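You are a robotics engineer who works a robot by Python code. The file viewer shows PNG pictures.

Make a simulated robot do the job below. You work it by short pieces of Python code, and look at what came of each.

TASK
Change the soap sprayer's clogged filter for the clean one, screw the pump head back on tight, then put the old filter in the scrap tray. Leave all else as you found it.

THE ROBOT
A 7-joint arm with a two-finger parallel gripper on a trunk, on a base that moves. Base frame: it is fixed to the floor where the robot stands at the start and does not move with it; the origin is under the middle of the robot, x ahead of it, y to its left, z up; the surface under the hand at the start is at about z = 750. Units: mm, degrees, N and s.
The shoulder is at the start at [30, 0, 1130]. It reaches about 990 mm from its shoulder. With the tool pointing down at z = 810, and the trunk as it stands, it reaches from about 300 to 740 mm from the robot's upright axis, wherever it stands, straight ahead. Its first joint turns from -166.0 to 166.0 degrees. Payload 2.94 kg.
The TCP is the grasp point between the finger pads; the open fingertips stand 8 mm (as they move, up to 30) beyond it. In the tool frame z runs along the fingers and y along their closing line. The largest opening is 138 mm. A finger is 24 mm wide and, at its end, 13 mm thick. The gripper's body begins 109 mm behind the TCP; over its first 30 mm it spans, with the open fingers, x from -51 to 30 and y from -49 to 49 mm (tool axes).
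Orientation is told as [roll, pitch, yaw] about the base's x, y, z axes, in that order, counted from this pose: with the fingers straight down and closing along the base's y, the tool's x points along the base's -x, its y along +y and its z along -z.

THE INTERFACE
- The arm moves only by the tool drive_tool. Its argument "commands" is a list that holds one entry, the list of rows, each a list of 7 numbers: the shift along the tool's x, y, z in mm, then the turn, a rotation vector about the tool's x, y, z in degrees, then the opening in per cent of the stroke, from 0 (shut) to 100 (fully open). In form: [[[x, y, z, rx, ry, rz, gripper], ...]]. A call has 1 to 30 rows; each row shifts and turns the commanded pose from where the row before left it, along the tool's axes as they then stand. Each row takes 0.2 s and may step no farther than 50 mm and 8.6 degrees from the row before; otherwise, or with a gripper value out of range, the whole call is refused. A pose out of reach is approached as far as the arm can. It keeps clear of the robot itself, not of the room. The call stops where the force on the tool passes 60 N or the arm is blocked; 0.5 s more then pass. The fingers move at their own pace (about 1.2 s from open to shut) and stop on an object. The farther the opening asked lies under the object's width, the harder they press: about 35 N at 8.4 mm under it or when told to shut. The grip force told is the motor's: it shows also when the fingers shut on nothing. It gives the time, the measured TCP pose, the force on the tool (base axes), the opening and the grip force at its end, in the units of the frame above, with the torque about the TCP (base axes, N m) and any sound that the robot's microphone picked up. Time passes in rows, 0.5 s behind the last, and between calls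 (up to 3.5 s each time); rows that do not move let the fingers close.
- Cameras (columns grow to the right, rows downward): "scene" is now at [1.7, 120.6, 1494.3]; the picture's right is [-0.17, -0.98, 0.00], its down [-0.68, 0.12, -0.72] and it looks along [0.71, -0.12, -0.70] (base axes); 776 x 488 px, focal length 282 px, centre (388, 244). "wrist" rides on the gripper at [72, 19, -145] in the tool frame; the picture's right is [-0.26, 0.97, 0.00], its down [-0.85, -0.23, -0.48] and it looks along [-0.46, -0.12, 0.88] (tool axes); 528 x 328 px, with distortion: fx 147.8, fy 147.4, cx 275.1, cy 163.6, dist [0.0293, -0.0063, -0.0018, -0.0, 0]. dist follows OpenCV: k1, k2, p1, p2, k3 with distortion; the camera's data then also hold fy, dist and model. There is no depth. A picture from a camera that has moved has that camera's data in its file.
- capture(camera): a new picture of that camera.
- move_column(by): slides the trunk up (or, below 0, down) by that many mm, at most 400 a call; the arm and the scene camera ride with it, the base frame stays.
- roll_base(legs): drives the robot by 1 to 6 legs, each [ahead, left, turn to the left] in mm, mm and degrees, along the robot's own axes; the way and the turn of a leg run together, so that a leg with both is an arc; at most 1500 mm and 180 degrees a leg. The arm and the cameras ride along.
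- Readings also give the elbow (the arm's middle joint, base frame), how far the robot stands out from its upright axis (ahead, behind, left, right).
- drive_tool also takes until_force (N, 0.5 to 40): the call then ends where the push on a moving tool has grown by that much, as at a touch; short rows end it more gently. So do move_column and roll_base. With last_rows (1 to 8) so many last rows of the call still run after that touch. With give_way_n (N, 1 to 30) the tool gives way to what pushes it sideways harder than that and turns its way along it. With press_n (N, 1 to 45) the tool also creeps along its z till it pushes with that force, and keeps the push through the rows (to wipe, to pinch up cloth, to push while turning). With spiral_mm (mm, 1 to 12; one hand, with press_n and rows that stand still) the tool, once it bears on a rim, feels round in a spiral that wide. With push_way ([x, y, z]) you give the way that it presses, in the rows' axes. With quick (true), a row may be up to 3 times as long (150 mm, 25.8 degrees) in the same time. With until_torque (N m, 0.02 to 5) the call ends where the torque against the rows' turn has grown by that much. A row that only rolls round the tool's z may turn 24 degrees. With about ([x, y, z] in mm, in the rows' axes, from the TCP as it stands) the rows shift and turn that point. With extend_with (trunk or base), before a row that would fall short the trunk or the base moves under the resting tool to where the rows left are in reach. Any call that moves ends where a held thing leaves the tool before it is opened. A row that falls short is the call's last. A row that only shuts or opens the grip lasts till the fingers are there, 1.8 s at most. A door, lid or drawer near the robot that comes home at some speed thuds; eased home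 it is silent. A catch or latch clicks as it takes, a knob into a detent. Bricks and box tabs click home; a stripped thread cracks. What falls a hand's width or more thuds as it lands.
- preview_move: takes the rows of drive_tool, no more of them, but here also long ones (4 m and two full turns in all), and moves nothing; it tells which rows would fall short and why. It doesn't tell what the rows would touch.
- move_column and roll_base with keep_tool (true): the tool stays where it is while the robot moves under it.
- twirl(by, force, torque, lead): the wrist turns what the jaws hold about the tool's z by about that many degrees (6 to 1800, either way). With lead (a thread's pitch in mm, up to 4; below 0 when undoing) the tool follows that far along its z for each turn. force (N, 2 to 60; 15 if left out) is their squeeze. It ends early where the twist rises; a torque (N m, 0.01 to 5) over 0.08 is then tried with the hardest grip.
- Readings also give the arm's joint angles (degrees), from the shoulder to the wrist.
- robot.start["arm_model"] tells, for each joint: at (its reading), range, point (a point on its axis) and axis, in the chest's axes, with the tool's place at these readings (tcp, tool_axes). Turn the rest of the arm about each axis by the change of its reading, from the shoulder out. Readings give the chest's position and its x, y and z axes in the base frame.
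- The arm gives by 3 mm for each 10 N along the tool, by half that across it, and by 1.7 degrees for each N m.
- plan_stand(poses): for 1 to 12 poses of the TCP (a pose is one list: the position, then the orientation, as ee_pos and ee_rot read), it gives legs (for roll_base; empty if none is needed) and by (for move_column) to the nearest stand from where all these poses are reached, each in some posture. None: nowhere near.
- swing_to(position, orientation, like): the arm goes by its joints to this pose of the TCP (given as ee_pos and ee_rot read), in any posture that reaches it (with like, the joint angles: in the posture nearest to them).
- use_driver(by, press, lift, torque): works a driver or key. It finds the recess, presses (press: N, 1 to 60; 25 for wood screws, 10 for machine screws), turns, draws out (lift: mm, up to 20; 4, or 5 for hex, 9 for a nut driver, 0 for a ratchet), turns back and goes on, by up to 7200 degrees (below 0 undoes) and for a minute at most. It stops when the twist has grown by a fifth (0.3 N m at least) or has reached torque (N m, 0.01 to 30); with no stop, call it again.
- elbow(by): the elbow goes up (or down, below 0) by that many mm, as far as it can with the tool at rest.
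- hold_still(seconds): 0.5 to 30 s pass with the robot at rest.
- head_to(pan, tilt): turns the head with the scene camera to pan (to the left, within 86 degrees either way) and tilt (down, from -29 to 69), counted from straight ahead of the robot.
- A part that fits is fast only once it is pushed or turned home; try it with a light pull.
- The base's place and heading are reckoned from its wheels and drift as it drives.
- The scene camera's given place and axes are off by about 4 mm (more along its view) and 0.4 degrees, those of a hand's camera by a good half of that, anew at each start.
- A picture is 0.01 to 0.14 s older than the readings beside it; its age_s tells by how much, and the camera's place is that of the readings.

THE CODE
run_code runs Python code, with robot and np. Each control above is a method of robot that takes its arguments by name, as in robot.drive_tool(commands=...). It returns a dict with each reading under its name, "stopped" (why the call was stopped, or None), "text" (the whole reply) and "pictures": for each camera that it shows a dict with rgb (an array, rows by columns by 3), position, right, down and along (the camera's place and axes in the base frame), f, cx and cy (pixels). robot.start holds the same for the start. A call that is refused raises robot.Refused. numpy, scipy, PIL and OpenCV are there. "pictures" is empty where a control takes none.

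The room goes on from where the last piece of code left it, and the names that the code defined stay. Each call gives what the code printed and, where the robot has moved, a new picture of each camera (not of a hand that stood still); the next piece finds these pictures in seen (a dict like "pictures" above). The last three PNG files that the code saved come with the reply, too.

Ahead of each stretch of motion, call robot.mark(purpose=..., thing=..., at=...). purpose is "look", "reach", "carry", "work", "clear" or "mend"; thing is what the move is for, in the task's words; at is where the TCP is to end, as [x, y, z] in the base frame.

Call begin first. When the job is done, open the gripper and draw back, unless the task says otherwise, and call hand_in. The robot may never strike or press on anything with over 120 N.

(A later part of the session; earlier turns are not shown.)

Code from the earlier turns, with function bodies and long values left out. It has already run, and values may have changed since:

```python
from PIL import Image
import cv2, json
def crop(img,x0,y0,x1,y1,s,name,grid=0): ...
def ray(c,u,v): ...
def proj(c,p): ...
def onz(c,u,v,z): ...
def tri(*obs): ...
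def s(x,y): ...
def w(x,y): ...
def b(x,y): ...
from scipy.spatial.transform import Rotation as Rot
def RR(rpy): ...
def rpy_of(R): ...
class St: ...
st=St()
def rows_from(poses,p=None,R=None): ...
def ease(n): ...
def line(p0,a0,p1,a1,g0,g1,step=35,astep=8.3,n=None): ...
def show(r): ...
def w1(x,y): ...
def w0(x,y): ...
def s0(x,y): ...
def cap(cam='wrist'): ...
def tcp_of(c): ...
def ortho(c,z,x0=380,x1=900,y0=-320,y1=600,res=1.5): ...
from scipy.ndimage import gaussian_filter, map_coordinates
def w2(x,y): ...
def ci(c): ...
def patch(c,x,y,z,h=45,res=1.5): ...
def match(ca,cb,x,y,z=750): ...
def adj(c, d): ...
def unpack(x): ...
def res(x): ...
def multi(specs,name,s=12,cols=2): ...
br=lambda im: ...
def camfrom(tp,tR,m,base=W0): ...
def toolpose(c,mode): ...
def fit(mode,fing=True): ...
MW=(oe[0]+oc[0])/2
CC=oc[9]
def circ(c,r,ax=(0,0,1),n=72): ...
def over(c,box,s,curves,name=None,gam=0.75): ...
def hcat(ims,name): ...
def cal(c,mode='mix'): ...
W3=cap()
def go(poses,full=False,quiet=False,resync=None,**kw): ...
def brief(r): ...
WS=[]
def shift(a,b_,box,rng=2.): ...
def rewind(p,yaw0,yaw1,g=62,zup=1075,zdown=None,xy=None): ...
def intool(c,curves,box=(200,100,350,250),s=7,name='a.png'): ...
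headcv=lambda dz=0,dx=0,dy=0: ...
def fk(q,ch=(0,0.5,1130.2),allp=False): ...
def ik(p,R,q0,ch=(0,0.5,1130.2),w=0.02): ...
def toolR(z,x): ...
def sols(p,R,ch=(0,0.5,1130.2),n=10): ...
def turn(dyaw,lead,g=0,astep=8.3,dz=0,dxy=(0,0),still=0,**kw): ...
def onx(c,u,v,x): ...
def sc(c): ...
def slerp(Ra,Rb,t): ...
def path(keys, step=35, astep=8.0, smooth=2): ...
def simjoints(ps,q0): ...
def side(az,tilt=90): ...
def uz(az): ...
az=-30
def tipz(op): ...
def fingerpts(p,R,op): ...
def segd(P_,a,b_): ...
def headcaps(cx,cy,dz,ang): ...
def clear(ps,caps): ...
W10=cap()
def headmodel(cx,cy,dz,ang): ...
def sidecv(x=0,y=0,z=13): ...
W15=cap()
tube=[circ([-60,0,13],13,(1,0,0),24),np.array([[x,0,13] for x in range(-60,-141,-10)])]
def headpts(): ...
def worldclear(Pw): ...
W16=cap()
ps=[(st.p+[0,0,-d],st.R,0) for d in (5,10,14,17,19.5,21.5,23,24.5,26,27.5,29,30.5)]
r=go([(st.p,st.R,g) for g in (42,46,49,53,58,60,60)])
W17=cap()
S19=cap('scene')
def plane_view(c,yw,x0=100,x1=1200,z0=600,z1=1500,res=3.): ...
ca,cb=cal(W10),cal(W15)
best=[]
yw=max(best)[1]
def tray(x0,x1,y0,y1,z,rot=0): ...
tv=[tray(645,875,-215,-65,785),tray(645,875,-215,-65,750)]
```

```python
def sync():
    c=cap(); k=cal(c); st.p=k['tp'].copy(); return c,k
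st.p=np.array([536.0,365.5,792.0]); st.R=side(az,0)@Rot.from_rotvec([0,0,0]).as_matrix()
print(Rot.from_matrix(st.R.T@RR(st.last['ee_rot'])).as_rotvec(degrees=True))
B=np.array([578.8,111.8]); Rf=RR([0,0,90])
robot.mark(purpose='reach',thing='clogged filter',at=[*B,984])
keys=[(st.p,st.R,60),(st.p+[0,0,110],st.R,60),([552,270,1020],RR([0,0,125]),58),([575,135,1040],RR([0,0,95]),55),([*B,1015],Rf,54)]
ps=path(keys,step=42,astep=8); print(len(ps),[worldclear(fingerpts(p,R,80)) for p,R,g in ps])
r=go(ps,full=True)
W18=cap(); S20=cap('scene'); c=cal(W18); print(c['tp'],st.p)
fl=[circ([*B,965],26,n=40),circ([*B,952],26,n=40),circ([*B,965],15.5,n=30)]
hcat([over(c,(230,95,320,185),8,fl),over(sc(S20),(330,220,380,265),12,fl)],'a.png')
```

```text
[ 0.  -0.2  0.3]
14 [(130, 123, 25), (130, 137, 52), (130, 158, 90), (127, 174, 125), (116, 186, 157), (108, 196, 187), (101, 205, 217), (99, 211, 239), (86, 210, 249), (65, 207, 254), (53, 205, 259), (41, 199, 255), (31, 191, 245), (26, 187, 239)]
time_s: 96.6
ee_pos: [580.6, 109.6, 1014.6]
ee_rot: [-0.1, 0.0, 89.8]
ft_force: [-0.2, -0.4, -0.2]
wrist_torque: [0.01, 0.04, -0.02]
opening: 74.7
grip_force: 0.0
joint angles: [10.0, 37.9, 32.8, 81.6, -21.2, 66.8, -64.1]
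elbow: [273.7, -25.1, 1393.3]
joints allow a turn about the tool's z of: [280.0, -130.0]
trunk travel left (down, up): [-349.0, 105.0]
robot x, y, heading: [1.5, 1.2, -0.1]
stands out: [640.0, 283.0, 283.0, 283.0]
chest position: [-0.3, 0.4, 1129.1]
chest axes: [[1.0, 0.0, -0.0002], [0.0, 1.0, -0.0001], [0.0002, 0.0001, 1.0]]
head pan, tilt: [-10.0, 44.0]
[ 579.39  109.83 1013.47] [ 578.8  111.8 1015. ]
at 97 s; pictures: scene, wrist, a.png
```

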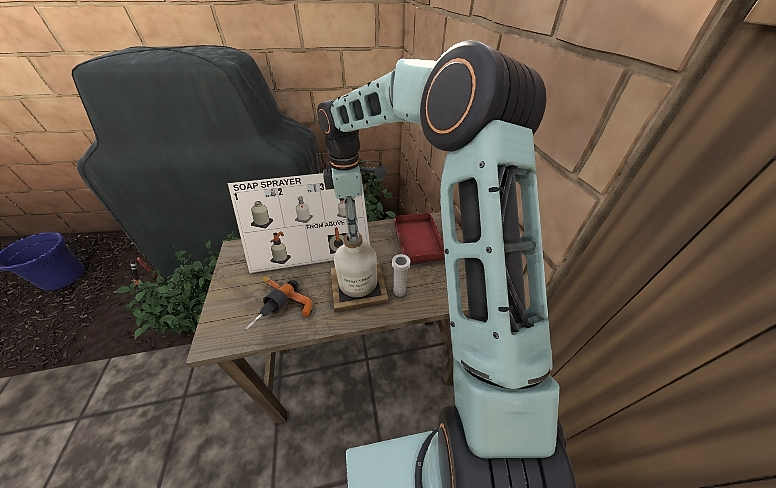

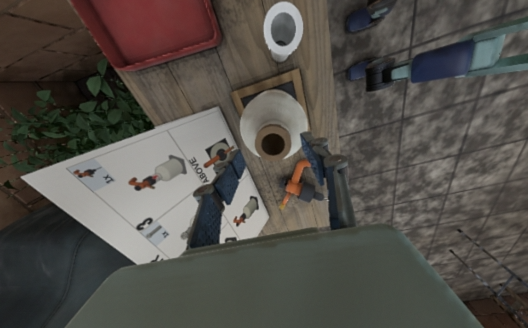

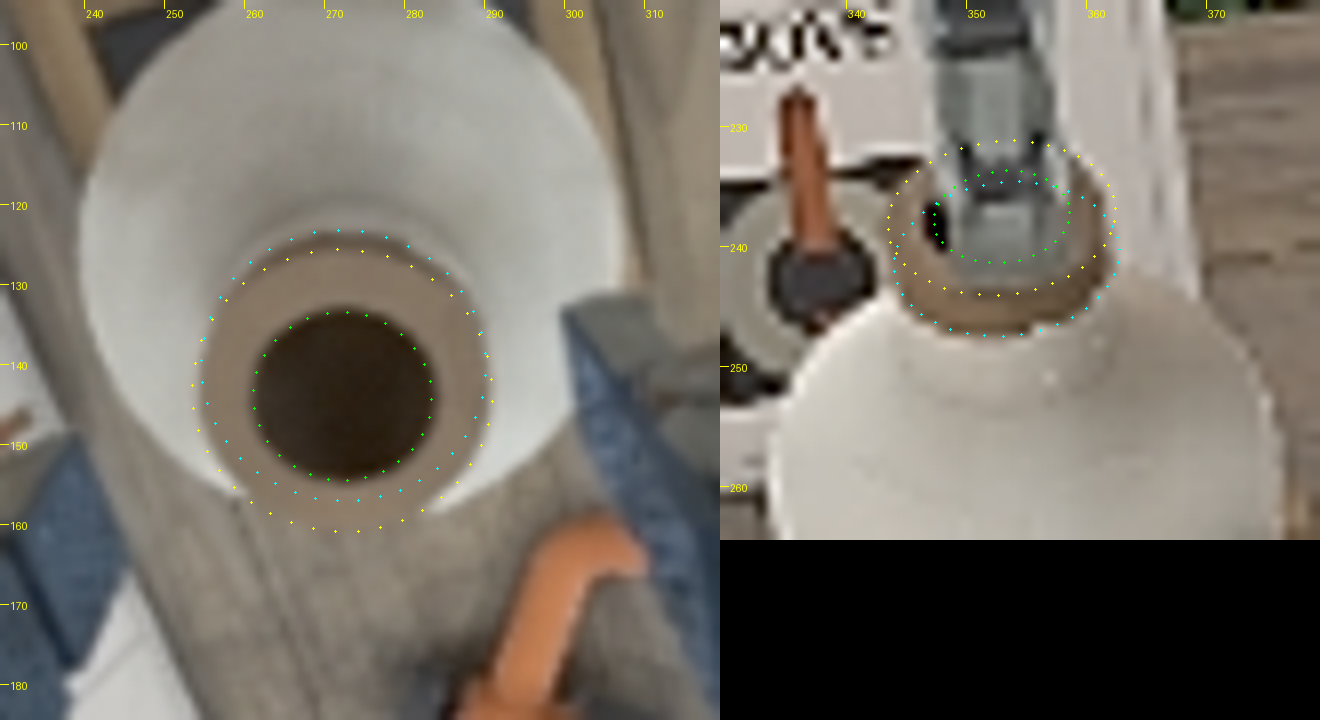

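```python
pg=st.p+[-0.8,1.8,-29.5]
r=go(path([(st.p,st.R,54),(pg,st.R,47)],step=15,smooth=1.2)+[(pg,st.R,41),(pg,st.R,0),(pg,st.R,0),(pg,st.R,0)])
W19=cap(); c=cal(W19); print(c['tp'],st.p); st.pfl=st.p.copy(); st.pfl_meas=c['tp'].copy()
robot.mark(purpose='carry',thing='clogged filter (out of the bottle, to stand on the table for now)',at=[535,-125,918])
p=st.p+[0,0,10]
r=go([(st.p+[0,0,4],st.R,0),(p,st.R,0),(p,st.R,0),(p,st.R,0)])
W20=cap(); S21=cap('scene'); print(shift(S20,S21,(340,291,372,299)))
flt=lambda z=19,x=0,y=0:[circ([x,y,z],25.5,n=40),circ([x,y,z+13],25.5,n=40),circ([x,y,z],16.2,n=30)]
hcat([intool(W19,flt(),(230,105,320,195),7,None),intool(W20,flt(),(230,105,320,195),7,None)],'a.png')
```

```text
99.1 [575.8, 112.5, 985.0] [-0.1, 0.0, 89.7] F [0.2, 0.8, 0.0] T [0.02, -0.03, -0.02] op 51.4 34.4 j7 -62.9 ['mean force: [-0.2, -0.19, 0.1]']
[575.71 112.99 984.55] [578.  113.6 985.5]
100.0 [575.9, 112.0, 996.1] [-0.1, 0.0, 89.8] F [0.4, 0.3, -0.2] T [0.03, -0.02, -0.01] op 51.4 33.4 j7 -63.3 ['mean force: [-0.26, -0.19, -0.18]']
(array([ 0.01, -0.01]), np.float64(0.9987890545873385))
at 100 s; pictures: scene, wrist, a.png
```

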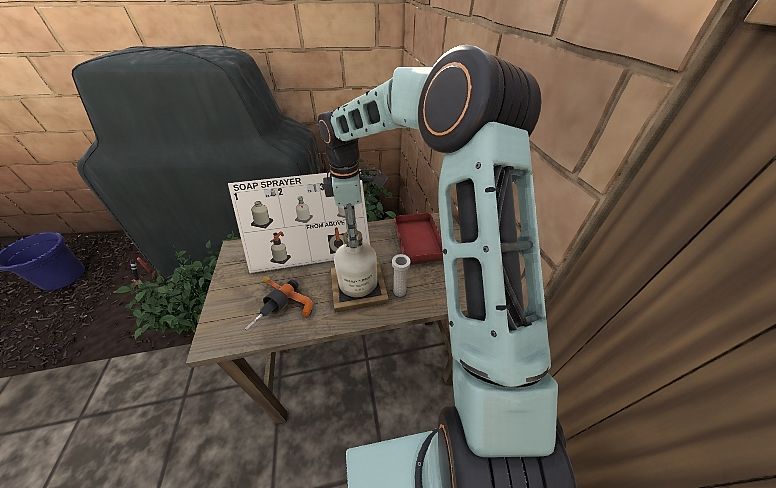

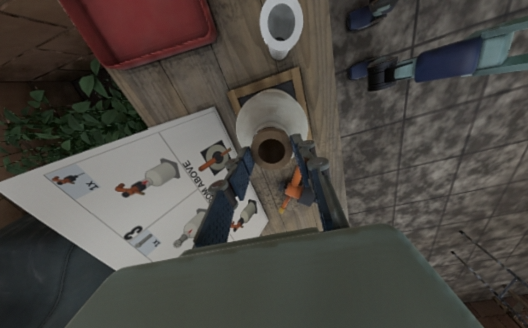

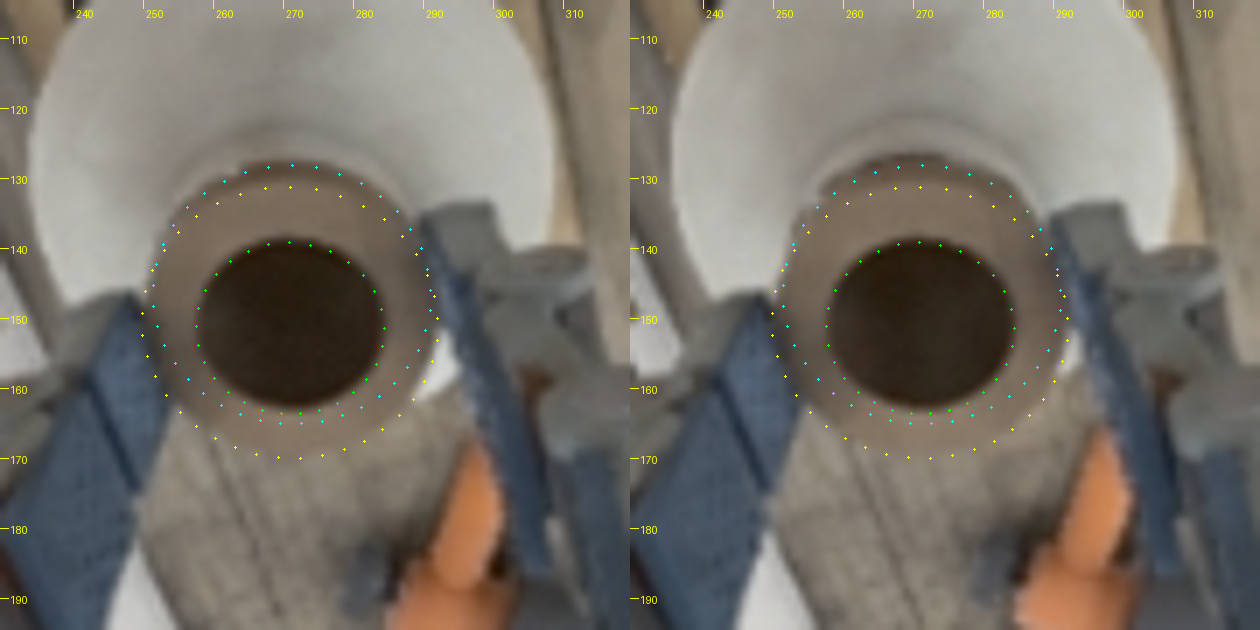

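```python
PK=np.array([538,-125.])
ps=path([(st.p,st.R,0),(st.pfl+[0,0,150],st.R,0)],step=28,smooth=1.2)
r=go(ps); W21=cap(); S22=cap('scene')
crop(S22['rgb'],320,170,420,305,8,'a.png',10)
```

```text
101.8 [575.8, 113.3, 1137.9] [0.0, 0.0, 89.8] F [-0.7, 0.3, -0.8] T [0.01, 0.0, 0.02] op 51.4 34.2 j7 -66.8 []
at 102 s; pictures: scene, wrist, a.png
```

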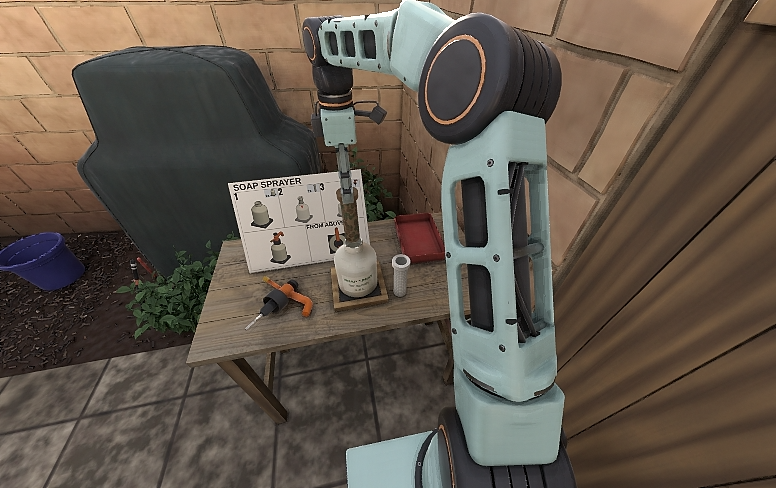

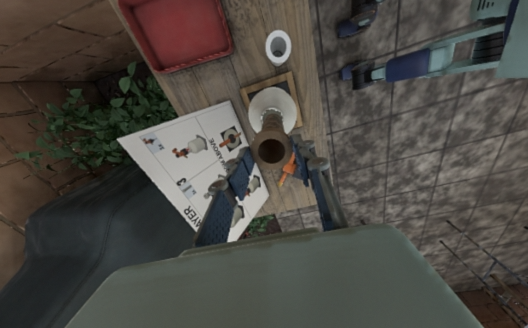

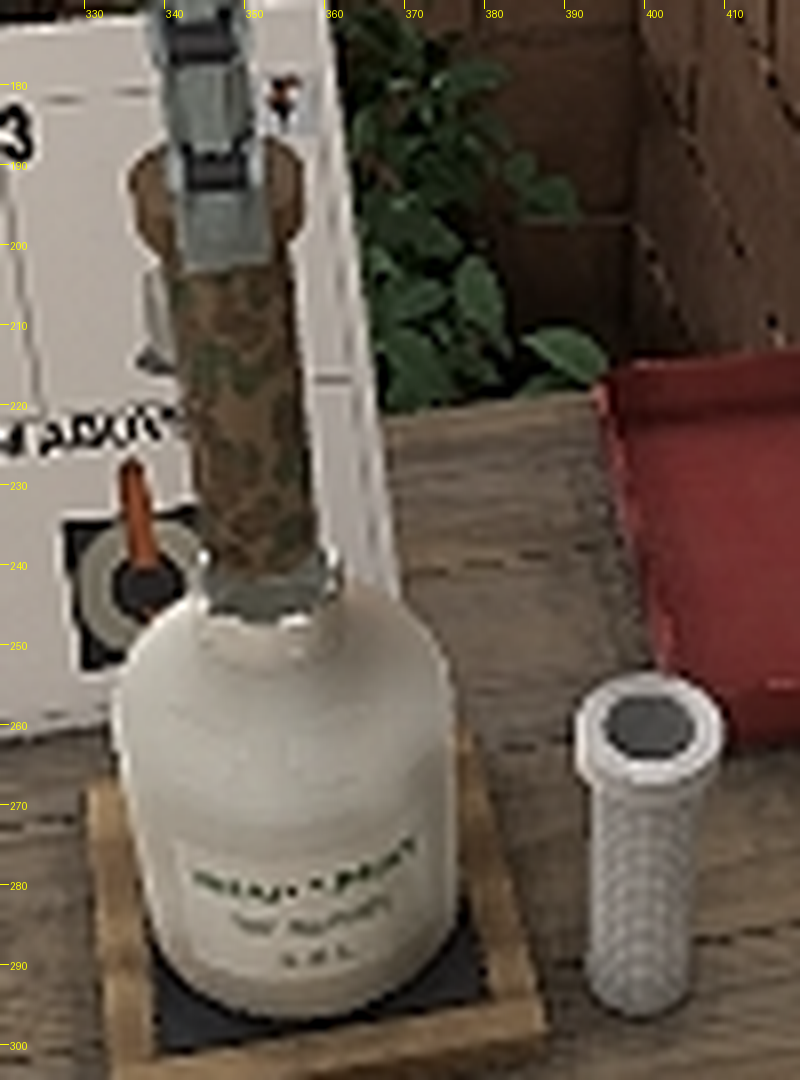

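```python
keys=[(st.p,st.R,0),(st.p+[-2,-15,8],st.R,0),([548,-70,1120],RR([0,0,80]),0),([*PK,1050],RR([0,0,75]),0),([*PK,934],RR([0,0,75]),0)]
ps=path(keys,step=40,smooth=1.6)
print([(p.round(0).tolist()) for p,R,g in ps])
r=go(ps,full=True); W22=cap()
ps=[(st.p+[0,0,-d],st.R,0) for d in (4,7,9.5,11.5,13,14.5,16,17.5,19,20.5,22)]
r=go(ps,until_force=2.0)
W23=cap(); c=cal(W23); print(c['tp'])
hcat([intool(W22,flt(),(230,95,320,185),7,None),intool(W23,flt(),(230,95,320,185),7,None)],'a.png')
```

```text
[[577.0, 104.0, 1139.0], [572.0, 74.0, 1140.0], [566.0, 36.0, 1135.0], [559.0, -1.0, 1130.0], [553.0, -38.0, 1124.0], [548.0, -72.0, 1112.0], [543.0, -97.0, 1086.0], [539.0, -117.0, 1055.0], [538.0, -125.0, 1019.0], [538.0, -125.0, 980.0], [538.0, -125.0, 946.0], [538.0, -125.0, 934.0]]
time_s: 104.7
ee_pos: [535.9, -124.8, 931.2]
ee_rot: [0.0, 0.0, 74.9]
ft_force: [-0.4, -0.1, -0.4]
wrist_torque: [-0.01, 0.03, -0.01]
opening: 51.4
grip_force: 33.3
joint angles: [31.7, 37.0, 24.4, 95.9, -18.7, 51.2, -74.7]
elbow: [245.4, -114.3, 1396.8]
joints allow a turn about the tool's z of: [300.0, -130.0]
trunk travel left (down, up): [-349.0, 105.0]
robot x, y, heading: [1.5, 1.2, -0.1]
stands out: [589.0, 283.0, 283.0, 283.0]
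chest position: [-0.5, 0.3, 1129.5]
chest axes: [[1.0, 0.0, 0.0], [0.0, 1.0, 0.0], [0.0, 0.0, 1.0]]
head pan, tilt: [-10.0, 44.0]
time_s: 106.6
ee_pos: [535.9, -126.5, 920.4]
ee_rot: [0.0, 0.1, 74.9]
ft_force: [-0.2, 0.3, 0.3]
wrist_torque: [-0.03, 0.0, 0.0]
opening: 51.4
grip_force: 34.5
joint angles: [31.5, 38.1, 23.9, 96.1, -19.2, 49.9, -74.4]
elbow: [248.4, -116.7, 1393.1]
joints allow a turn about the tool's z of: [300.0, -130.0]
trunk travel left (down, up): [-349.0, 105.0]
robot x, y, heading: [1.5, 1.2, -0.1]
stands out: [590.0, 283.0, 283.0, 283.0]
chest position: [-0.5, 0.3, 1129.4]
chest axes: [[1.0, 0.0, 0.0], [0.0, 1.0, 0.0], [0.0, 0.0, 1.0]]
head pan, tilt: [-10.0, 44.0]
stopped in row 7: the force on the tool changed by as much as was asked; the commanded pose now lies on the row's line, as far along as the tool got
[ 535.6  -126.38  919.66]
at 107 s; pictures: scene, wrist, a.png
```

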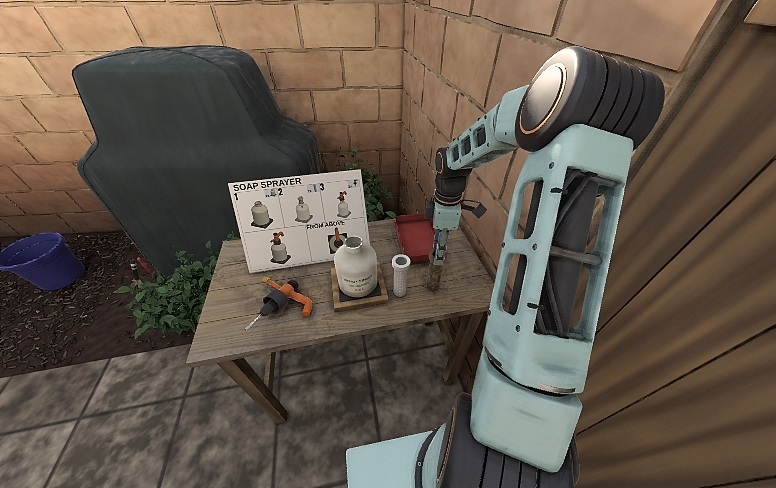

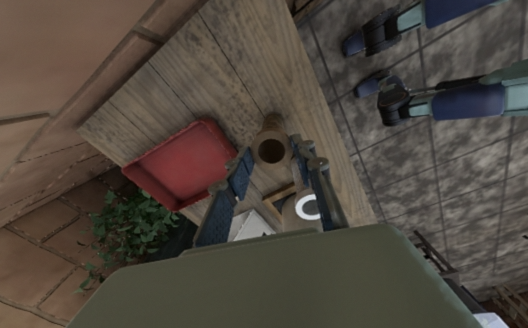

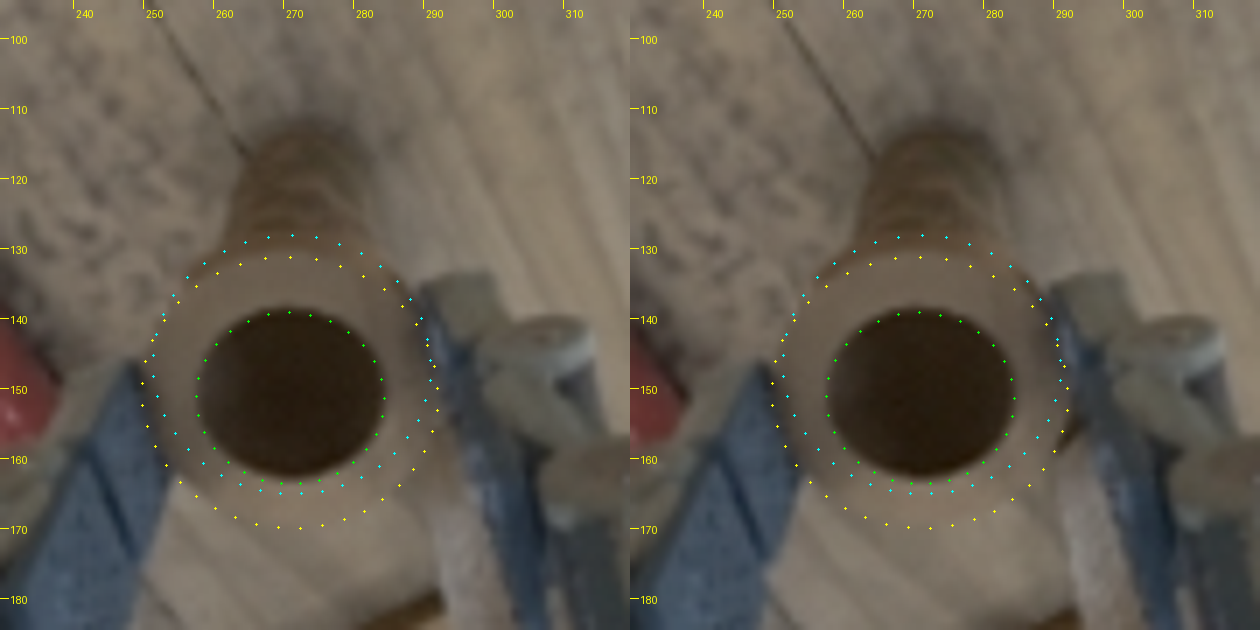

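```python
st.p=np.array([535.8,-126.0,919.8]); st.R=RR([0,0,75]); st.old=st.p.copy()
robot.mark(purpose='clear',thing='clogged filter',at=[536,-126,960])
r=go([(st.p,st.R,g) for g in (36,41,47,54)])
CF=np.array([529.6,-13.8])
robot.mark(purpose='reach',thing='clean filter',at=[*CF,920])
keys=[(st.p,st.R,54),(st.p+[0,0,48],st.R,54),([*CF,968],RR([0,0,85]),54),([*CF,942],RR([0,0,85]),54)]
r=go(path(keys,step=35,smooth=1.2))
W24=cap(); S23=cap('scene'); c=cal(W24); print(c['tp'],st.p)
def fit_disc(c,z0,rad=16.2,guess=(0,0),dark=True,frame='tool'):
    k=camfrom(np.zeros(3),np.eye(3),MW,c) if frame=='tool' else cal(c)
    g=gaussian_filter(c['rgb'].astype(float).mean(2),0.5)
    def cost(x):
        a=proj(k,circ([x[0],x[1],x[2]],rad-1.3,n=60)); b_=proj(k,circ([x[0],x[1],x[2]],rad+1.3,n=60))
        return np.mean(map_coordinates(g,[a[:,1],a[:,0]],order=1)-map_coordinates(g,[b_[:,1],b_[:,0]],order=1))
    from scipy.optimize import minimize
    best=min(((cost([guess[0]+a,guess[1]+b_,z0]),a,b_) for a in range(-8,9,1) for b_ in range(-8,9,1)))
    o=minimize(lambda x:cost([x[0],x[1],z0]),[guess[0]+best[1],guess[1]+best[2]],method='Nelder-Mead',options=dict(initial_simplex=np.array([guess[0]+best[1],guess[1]+best[2]])+np.array([[0,0],[.5,0],[0,.5]])))
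    return o.x,o.fun
print('old in hand',fit_disc(W23,19.8),'clean',fit_disc(W24,c['tp'][2]-900))
hcat([intool(W24,flt(c['tp'][2]-900),(230,95,320,185),7,None),over(sc(S23),(380,235,460,305),9,[circ([535.8,-126,900],25.5,n=30),circ([535.8,-126,749.5],19,n=30)])],'a.png')
```

```text
108.2 [535.8, -126.5, 920.4] [0.0, 0.0, 74.9] F [-0.1, 0.6, -0.9] T [-0.01, 0.0, 0.01] op 74.9 0.0 j7 -74.4 ['mean force: [-0.02, 0.02, 0.21]']
110.1 [530.6, -12.0, 943.2] [0.2, -0.1, 84.7] F [0.0, -0.1, 0.1] T [0.01, -0.01, -0.02] op 74.9 0.1 j7 -71.1 []
[530.11 -11.62 942.22] [529.6 -13.8 942. ]
old in hand (array([0.49, 0.36]), np.float64(-39.06154469241535)) clean (array([2.64, 1.36]), np.float64(-67.24593735032512))
at 110 s; pictures: scene, wrist, a.png
```

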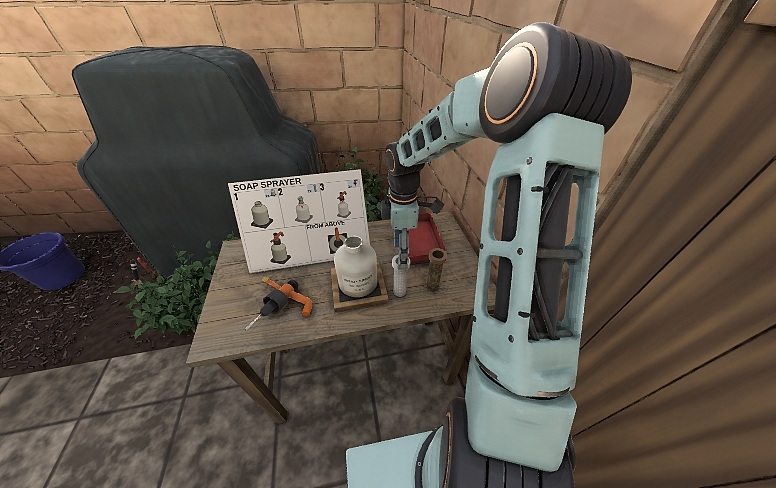

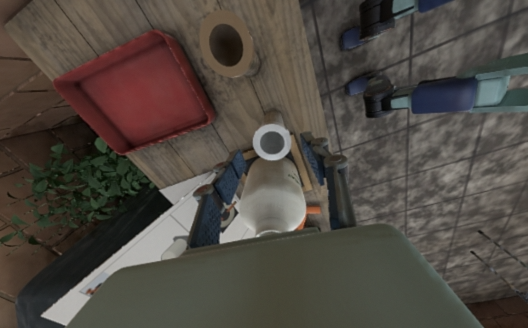

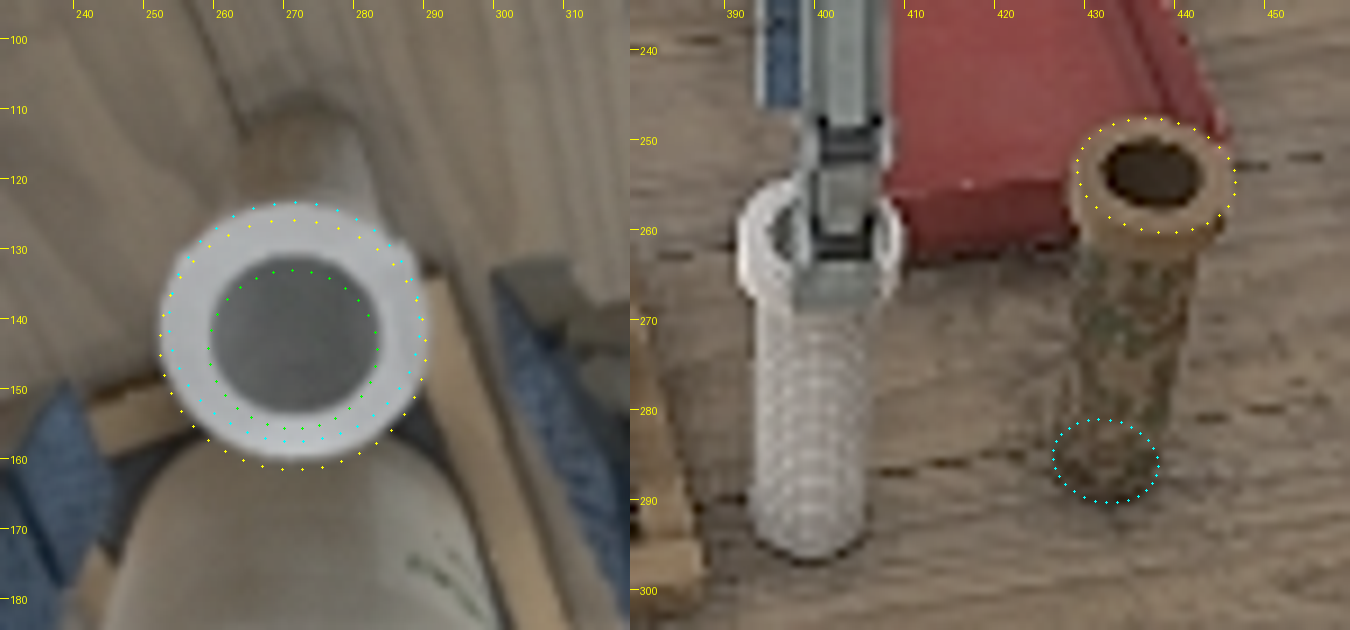

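```python
pg=st.p+st.R@[2.3,1.0,22.4]
r=go(path([(st.p,st.R,54),(pg,st.R,47)],step=15,smooth=1.2)+[(pg,st.R,42),(pg,st.R,39),(pg,st.R,0),(pg,st.R,0)])
W25=cap(); c=cal(W25); print(c['tp'],st.p,fit_disc(W25,19.8))
hcat([intool(W25,flt(19.8)+[circ([0,0,169.8],19,n=30)],(230,95,320,185),7,None),intool(W23,flt(19.8)+[circ([0,0,169.8],19,n=30)],(230,95,320,185),7,None)],'a.png')
S24=cap('scene'); over(sc(S24),(330,220,380,265),16,[circ([*B,952],25.5,n=40),circ([*B,952],22,n=40)],'b.png')
```

```text
112.4 [530.3, -15.0, 919.7] [0.2, -0.1, 84.7] F [0.4, -0.5, 0.2] T [-0.01, 0.04, 0.01] op 51.9 33.6 j7 -70.3 ['mean force: [0.03, -0.37, 0.2]']
[529.64 -14.   918.93] [528.4 -16.  919.6] (array([0.72, 0.19]), np.float64(-54.048906231691284))
at 112 s; pictures: scene, wrist, a.png, b.png
```

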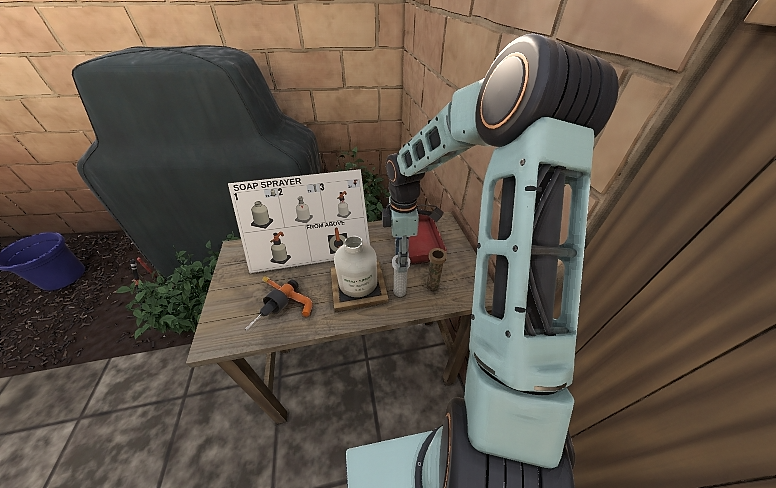

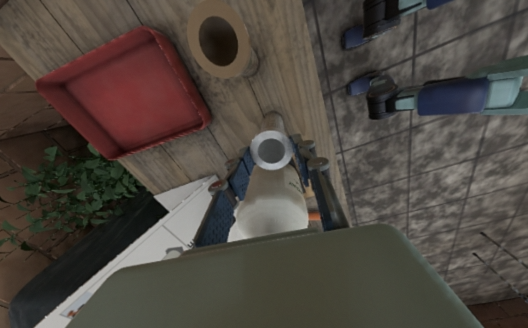

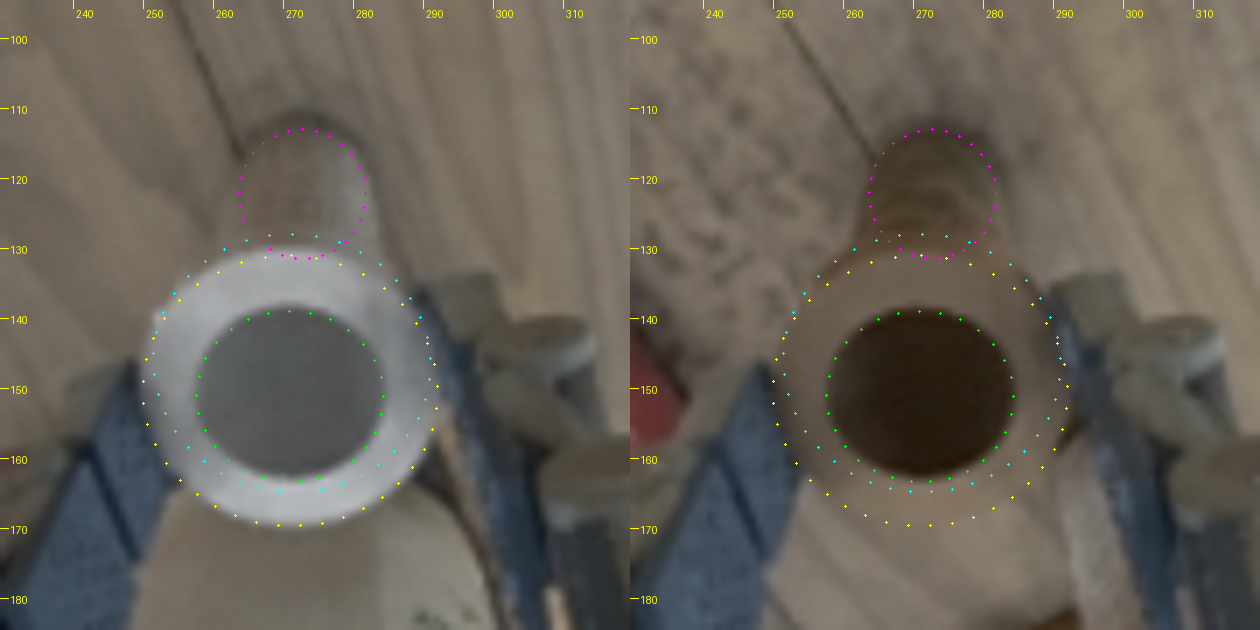

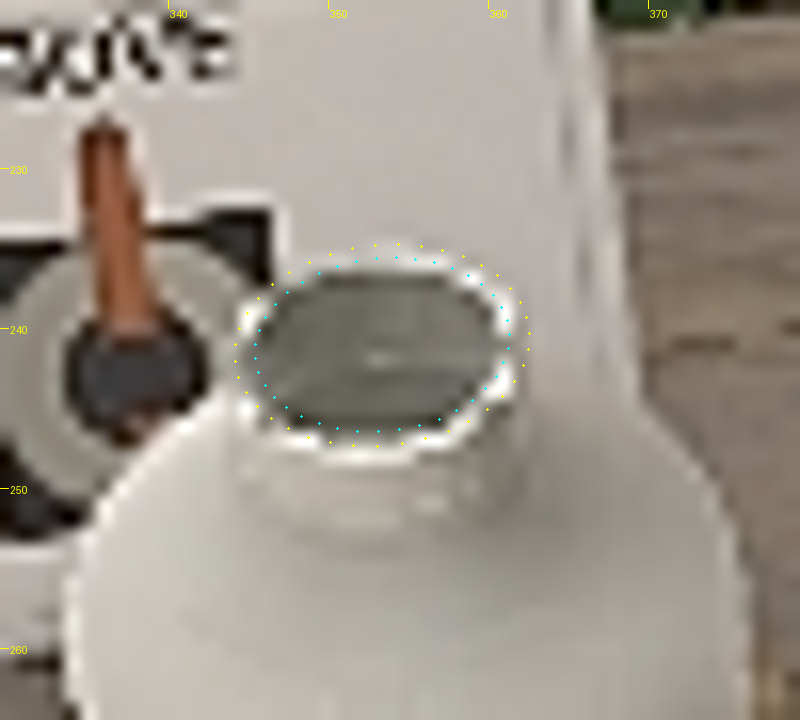

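```python
robot.mark(purpose='carry',thing='clean filter (into the bottle)',at=[*B,984])
st.p=st.p+[1.2,1.8,-0.3]   # my tally of the pose, set to the readings
Rf=RR([0,0,90])
keys=[(st.p,st.R,0),([531,-12,1060],st.R,0),([540,15,1140],RR([0,0,87]),0),([577.6,112,1145],Rf,0),([577.6,112,1131],Rf,0)]
ps=path(keys,step=38,smooth=1.4)
fp=np.vstack([circ([0,0,z],19,n=12) for z in (169.8,150,120)])
print([worldclear(fp@R.T+p)[0] for p,R,g in ps])
r=go(ps)
W26=cap(); S25=cap('scene'); c=cal(W26); print(c['tp'],st.p,fit_disc(W26,19.8))
h=c['tp'][2]-950.5
cvn=[circ([0,0,169.8],19,n=30),circ([0,0,h],22,n=30),circ([0,0,h],25.5,n=30)]
hcat([intool(W26,cvn,(250,95,295,140),14,None),intool(W21,cvn,(250,95,295,140),14,None)],'a.png')
over(sc(S25),(330,215,380,260),16,[circ([*B,950.5],22,n=40),circ(c['tp']+c['tR']@[0,0,169.8],19,n=40)],'b.png')
```

```text
[54, 53, 52, 52, 46, 41, 52, 23, 8, 3, 0]
115.1 [579.0, 110.9, 1132.4] [0.1, -0.1, 89.5] F [0.1, -0.3, -0.6] T [0.02, -0.04, 0.01] op 51.9 34.2 j7 -67.3 []
[ 578.48  110.87 1131.83] [ 577.6  112.  1131. ] (array([0.73, 0.19]), np.float64(-72.80997040531615))
at 115 s; pictures: scene, wrist, a.png, b.png
```

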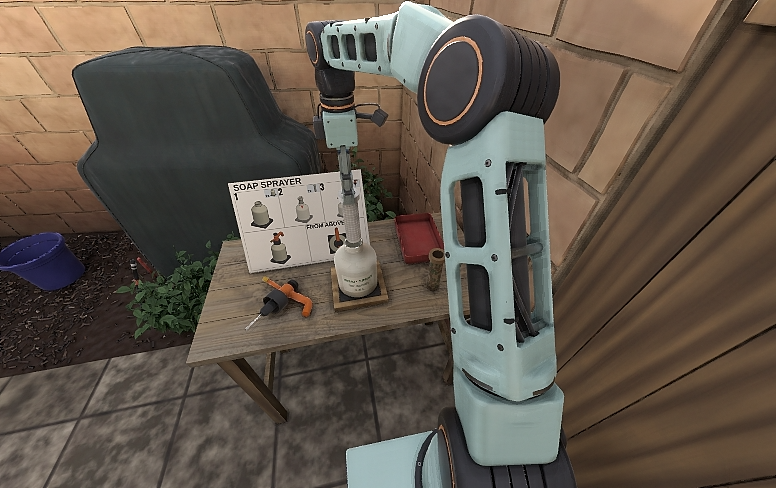

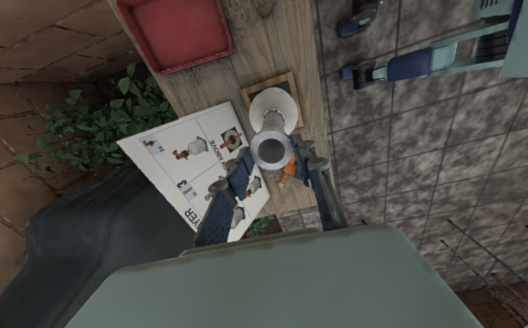

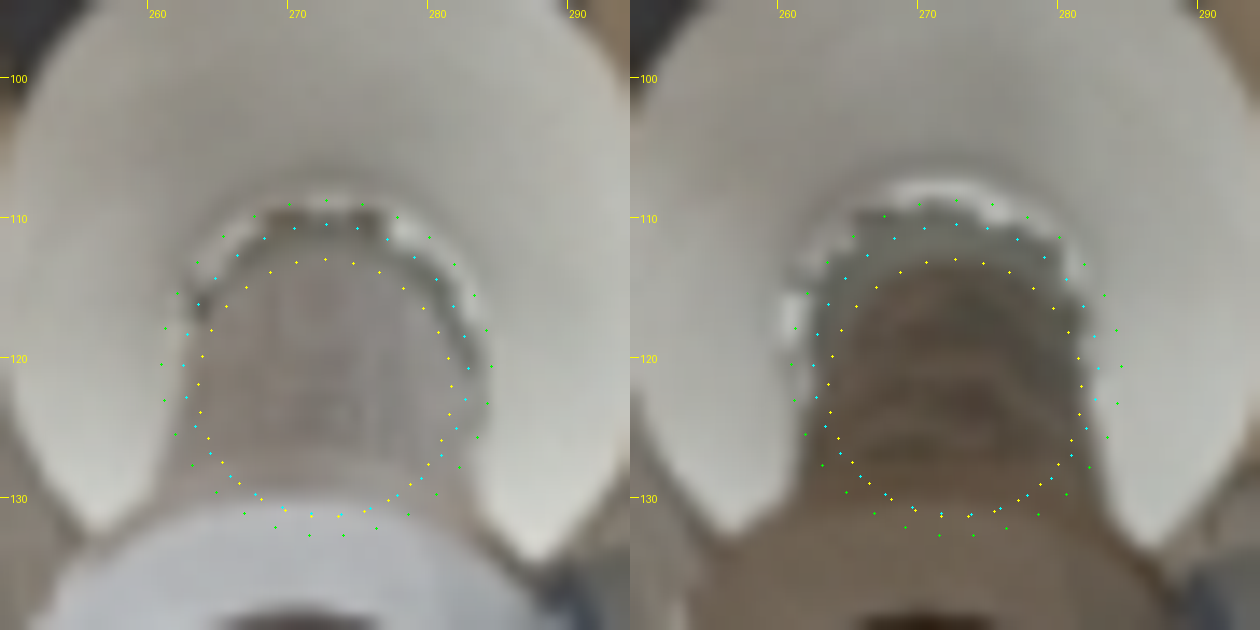

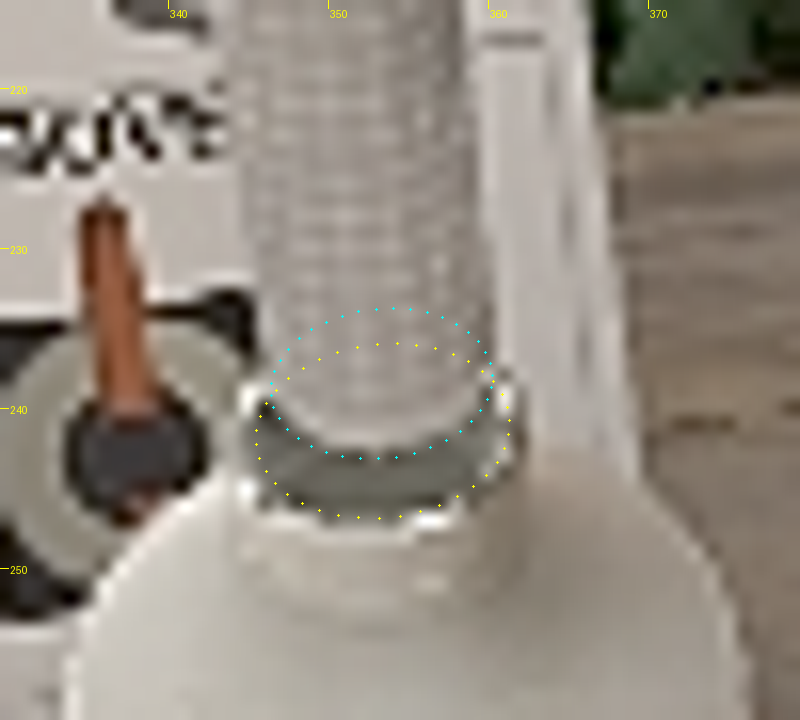

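```python
p0=st.p+st.R@[-0.3,0.3,0]
r=go([(p0+[0,0,-d],st.R,0) for d in (4,8,12,16,20,25)],until_force=2.5)
if not r['stopped']:
    r=go(path([(st.p,st.R,0),([st.p[0]+0.3,st.p[1]+0.3,995],st.R,0)],step=22,smooth=1.2))
    W27=cap(); print(fit_disc(W27,19.8))
    if np.linalg.norm(r['ft_force'])<3:
        r=go([(st.p+[0,0,-d],st.R,0) for d in (3,6,8,9.5,11,12.5,14,15.5,17,18.5)],until_force=2.5)
W28=cap(); S26=cap('scene'); c=cal(W28); print(c['tp'],fit_disc(W28,19.8),st.pfl_meas)
hcat([intool(W28,flt(19.8),(230,105,320,195),7,None),intool(W19,flt(19.8),(230,105,320,195),7,None)],'a.png')
```

```text
116.7 [575.5, 111.0, 1105.4] [0.1, -0.1, 90.0] F [-0.4, -0.2, -0.1] T [0.0, -0.01, 0.0] op 51.9 33.7 j7 -67.2 []
118.6 [577.9, 111.2, 995.8] [0.1, -0.1, 90.0] F [0.6, -0.6, -0.2] T [-0.01, -0.05, -0.01] op 51.9 33.8 j7 -64.0 []
(array([0.77, 0.18]), np.float64(-68.20382496593919))
time_s: 120.6
ee_pos: [577.5, 109.8, 984.0]
ee_rot: [0.1, -0.1, 90.0]
ft_force: [-0.2, 0.3, 0.2]
wrist_torque: [0.0, -0.02, -0.02]
opening: 51.9
grip_force: 33.8
joint angles: [9.3, 39.5, 31.4, 83.8, -21.7, 62.8, -63.7]
elbow: [281.5, -23.0, 1389.0]
joints allow a turn about the tool's z of: [290.0, -130.0]
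trunk travel left (down, up): [-349.0, 105.0]
robot x, y, heading: [1.5, 1.2, -0.1]
stands out: [627.0, 283.0, 283.0, 283.0]
chest position: [-0.5, 0.3, 1129.2]
chest axes: [[1.0, 0.0, 0.0001], [0.0, 1.0, 0.0], [-0.0001, 0.0, 1.0]]
head pan, tilt: [-10.0, 44.0]
stopped in row 8: the force on the tool changed by as much as was asked; the commanded pose now lies on the row's line, as far along as the tool got
[577.63 110.99 984.34] (array([0.77, 0.18]), np.float64(-70.18667215110301)) [575.71 112.99 984.55]
at 121 s; pictures: scene, wrist, a.png
```

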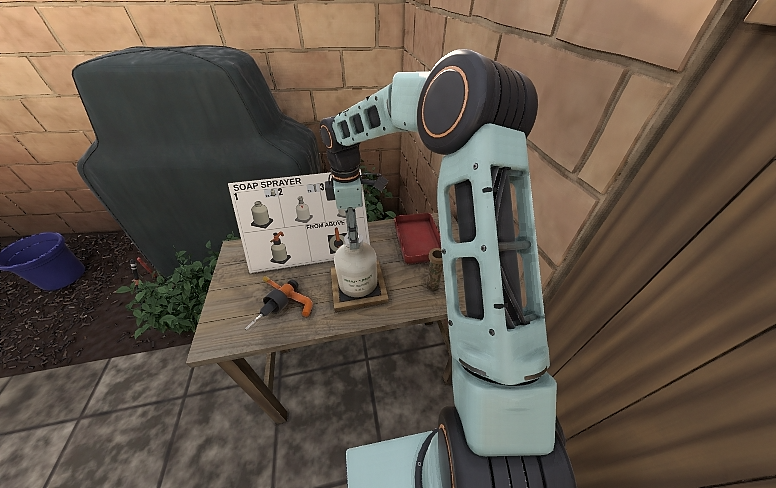

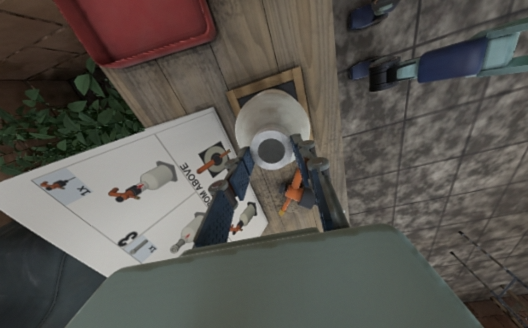

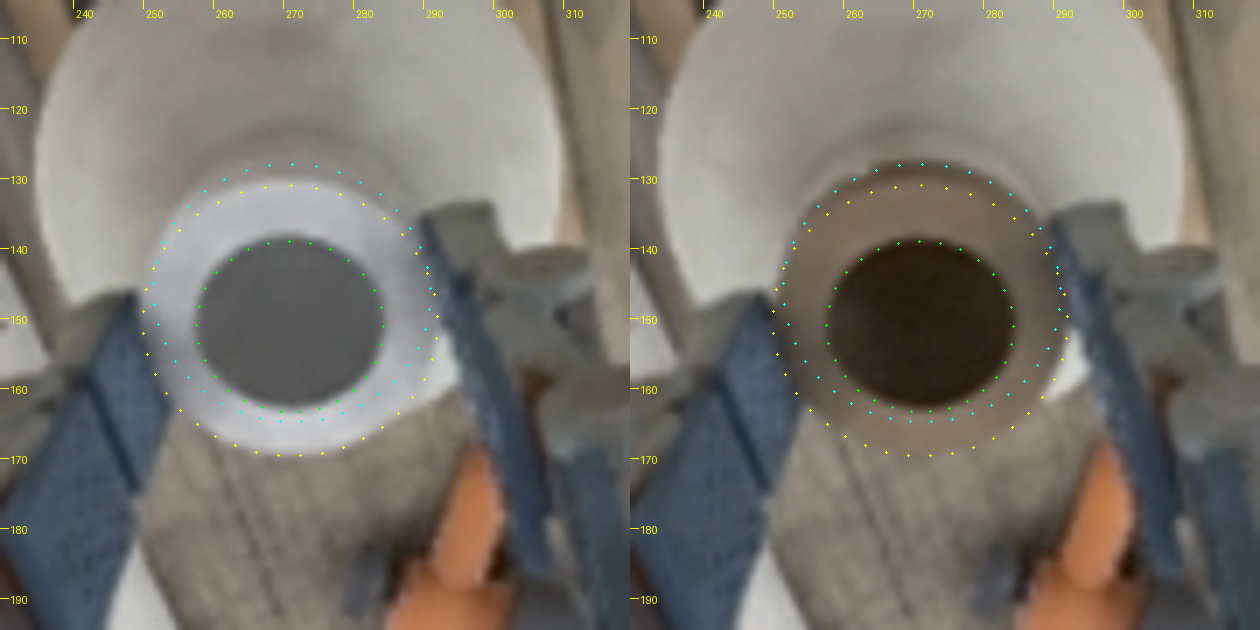

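```python
from scipy.optimize import minimize
def fit_edge(c,z,rad,angs,guess=(0,0),sign=1,free_r=True,d=1.5):
    k=camfrom(np.zeros(3),np.eye(3),MW,c); g=gaussian_filter(c['rgb'].astype(float).mean(2),0.5)
    t=np.radians(angs)
    def ring(x,r_): return proj(k,np.c_[x[0]+r_*np.cos(t),x[1]+r_*np.sin(t),np.full(len(t),z)])
    def cost(x):
        r_=x[2] if free_r else rad
        a=ring(x,r_-d);b_=ring(x,r_+d)
        return -sign*np.mean(map_coordinates(g,[a[:,1],a[:,0]],order=3)-map_coordinates(g,[b_[:,1],b_[:,0]],order=3))
    x0=np.array([*guess,rad]); o=minimize(cost,x0,method='Nelder-Mead',options=dict(initial_simplex=x0+np.vstack([np.zeros(3),np.eye(3)*0.7])))
    return o.x.round(2),round(o.fun,1)
angs=np.r_[np.arange(-115,95,3)]
for n,c_,zt in [('old',W19,984.5),('clean',W28,984.3)]:
    print(n,'bottle',fit_edge(c_,zt-884,62,angs),'filter',fit_disc(c_,19.8)[0])
print('W18',fit_edge(W18,1013.5-884,62,np.arange(-140,140,3)),fit_disc(W18,1013.5-964.7)[0])
```

```text
old bottle (array([-0.11, -1.23, 63.35]), np.float64(-50.2)) filter [0.48 0.38]
clean bottle (array([-0.89, -0.05, 63.41]), np.float64(-47.5)) filter [0.77 0.18]
W18 (array([-2.97,  1.23, 63.72]), np.float64(-45.9)) [-2.08  0.96]
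at 121 s; pictures: none, as the robot has not moved
```

```python
robot.mark(purpose='work',thing='clean filter (press home)',at=[*B,983])
st.p=np.array([578.0,111.0,984.3]); st.R=Rf
p=st.p+st.R@[-0.8,-0.5,0]
r=go([(p,st.R,0),(p+[0,0,-1.5],st.R,0),(p+[0,0,-1.5],st.R,0),(p+[0,0,-1.5],st.R,0)])
robot.mark(purpose='clear',thing='clean filter',at=[*B,1030])
r=go([(p,st.R,0),(p,st.R,40),(p,st.R,47),(p,st.R,56)])
W29=cap()
print('bottle',fit_edge(W29,984.3-884,62,angs),'filter',fit_disc(W29,19.8)[0])
crop(W16['rgb'],160,45,385,235,6,'a.png',10)
```

```text
121.5 [578.6, 111.7, 983.8] [-0.2, -0.1, 90.0] F [-0.1, 0.5, 4.1] T [0.01, -0.06, -0.01] op 51.9 33.7 j7 -63.6 ['mean force: [-0.39, -0.46, 3.69]']
123.0 [578.0, 112.4, 983.9] [-0.2, -0.1, 90.0] F [-0.2, 0.4, -0.4] T [-0.03, -0.01, -0.01] op 77.8 0.1 j7 -63.6 ['mean force: [0.13, -0.08, 0.23]']
bottle (array([-1.35, -0.66, 64.  ]), np.float64(-49.6)) filter [ 0.48 -0.19]
at 123 s; pictures: scene, wrist, a.png
```

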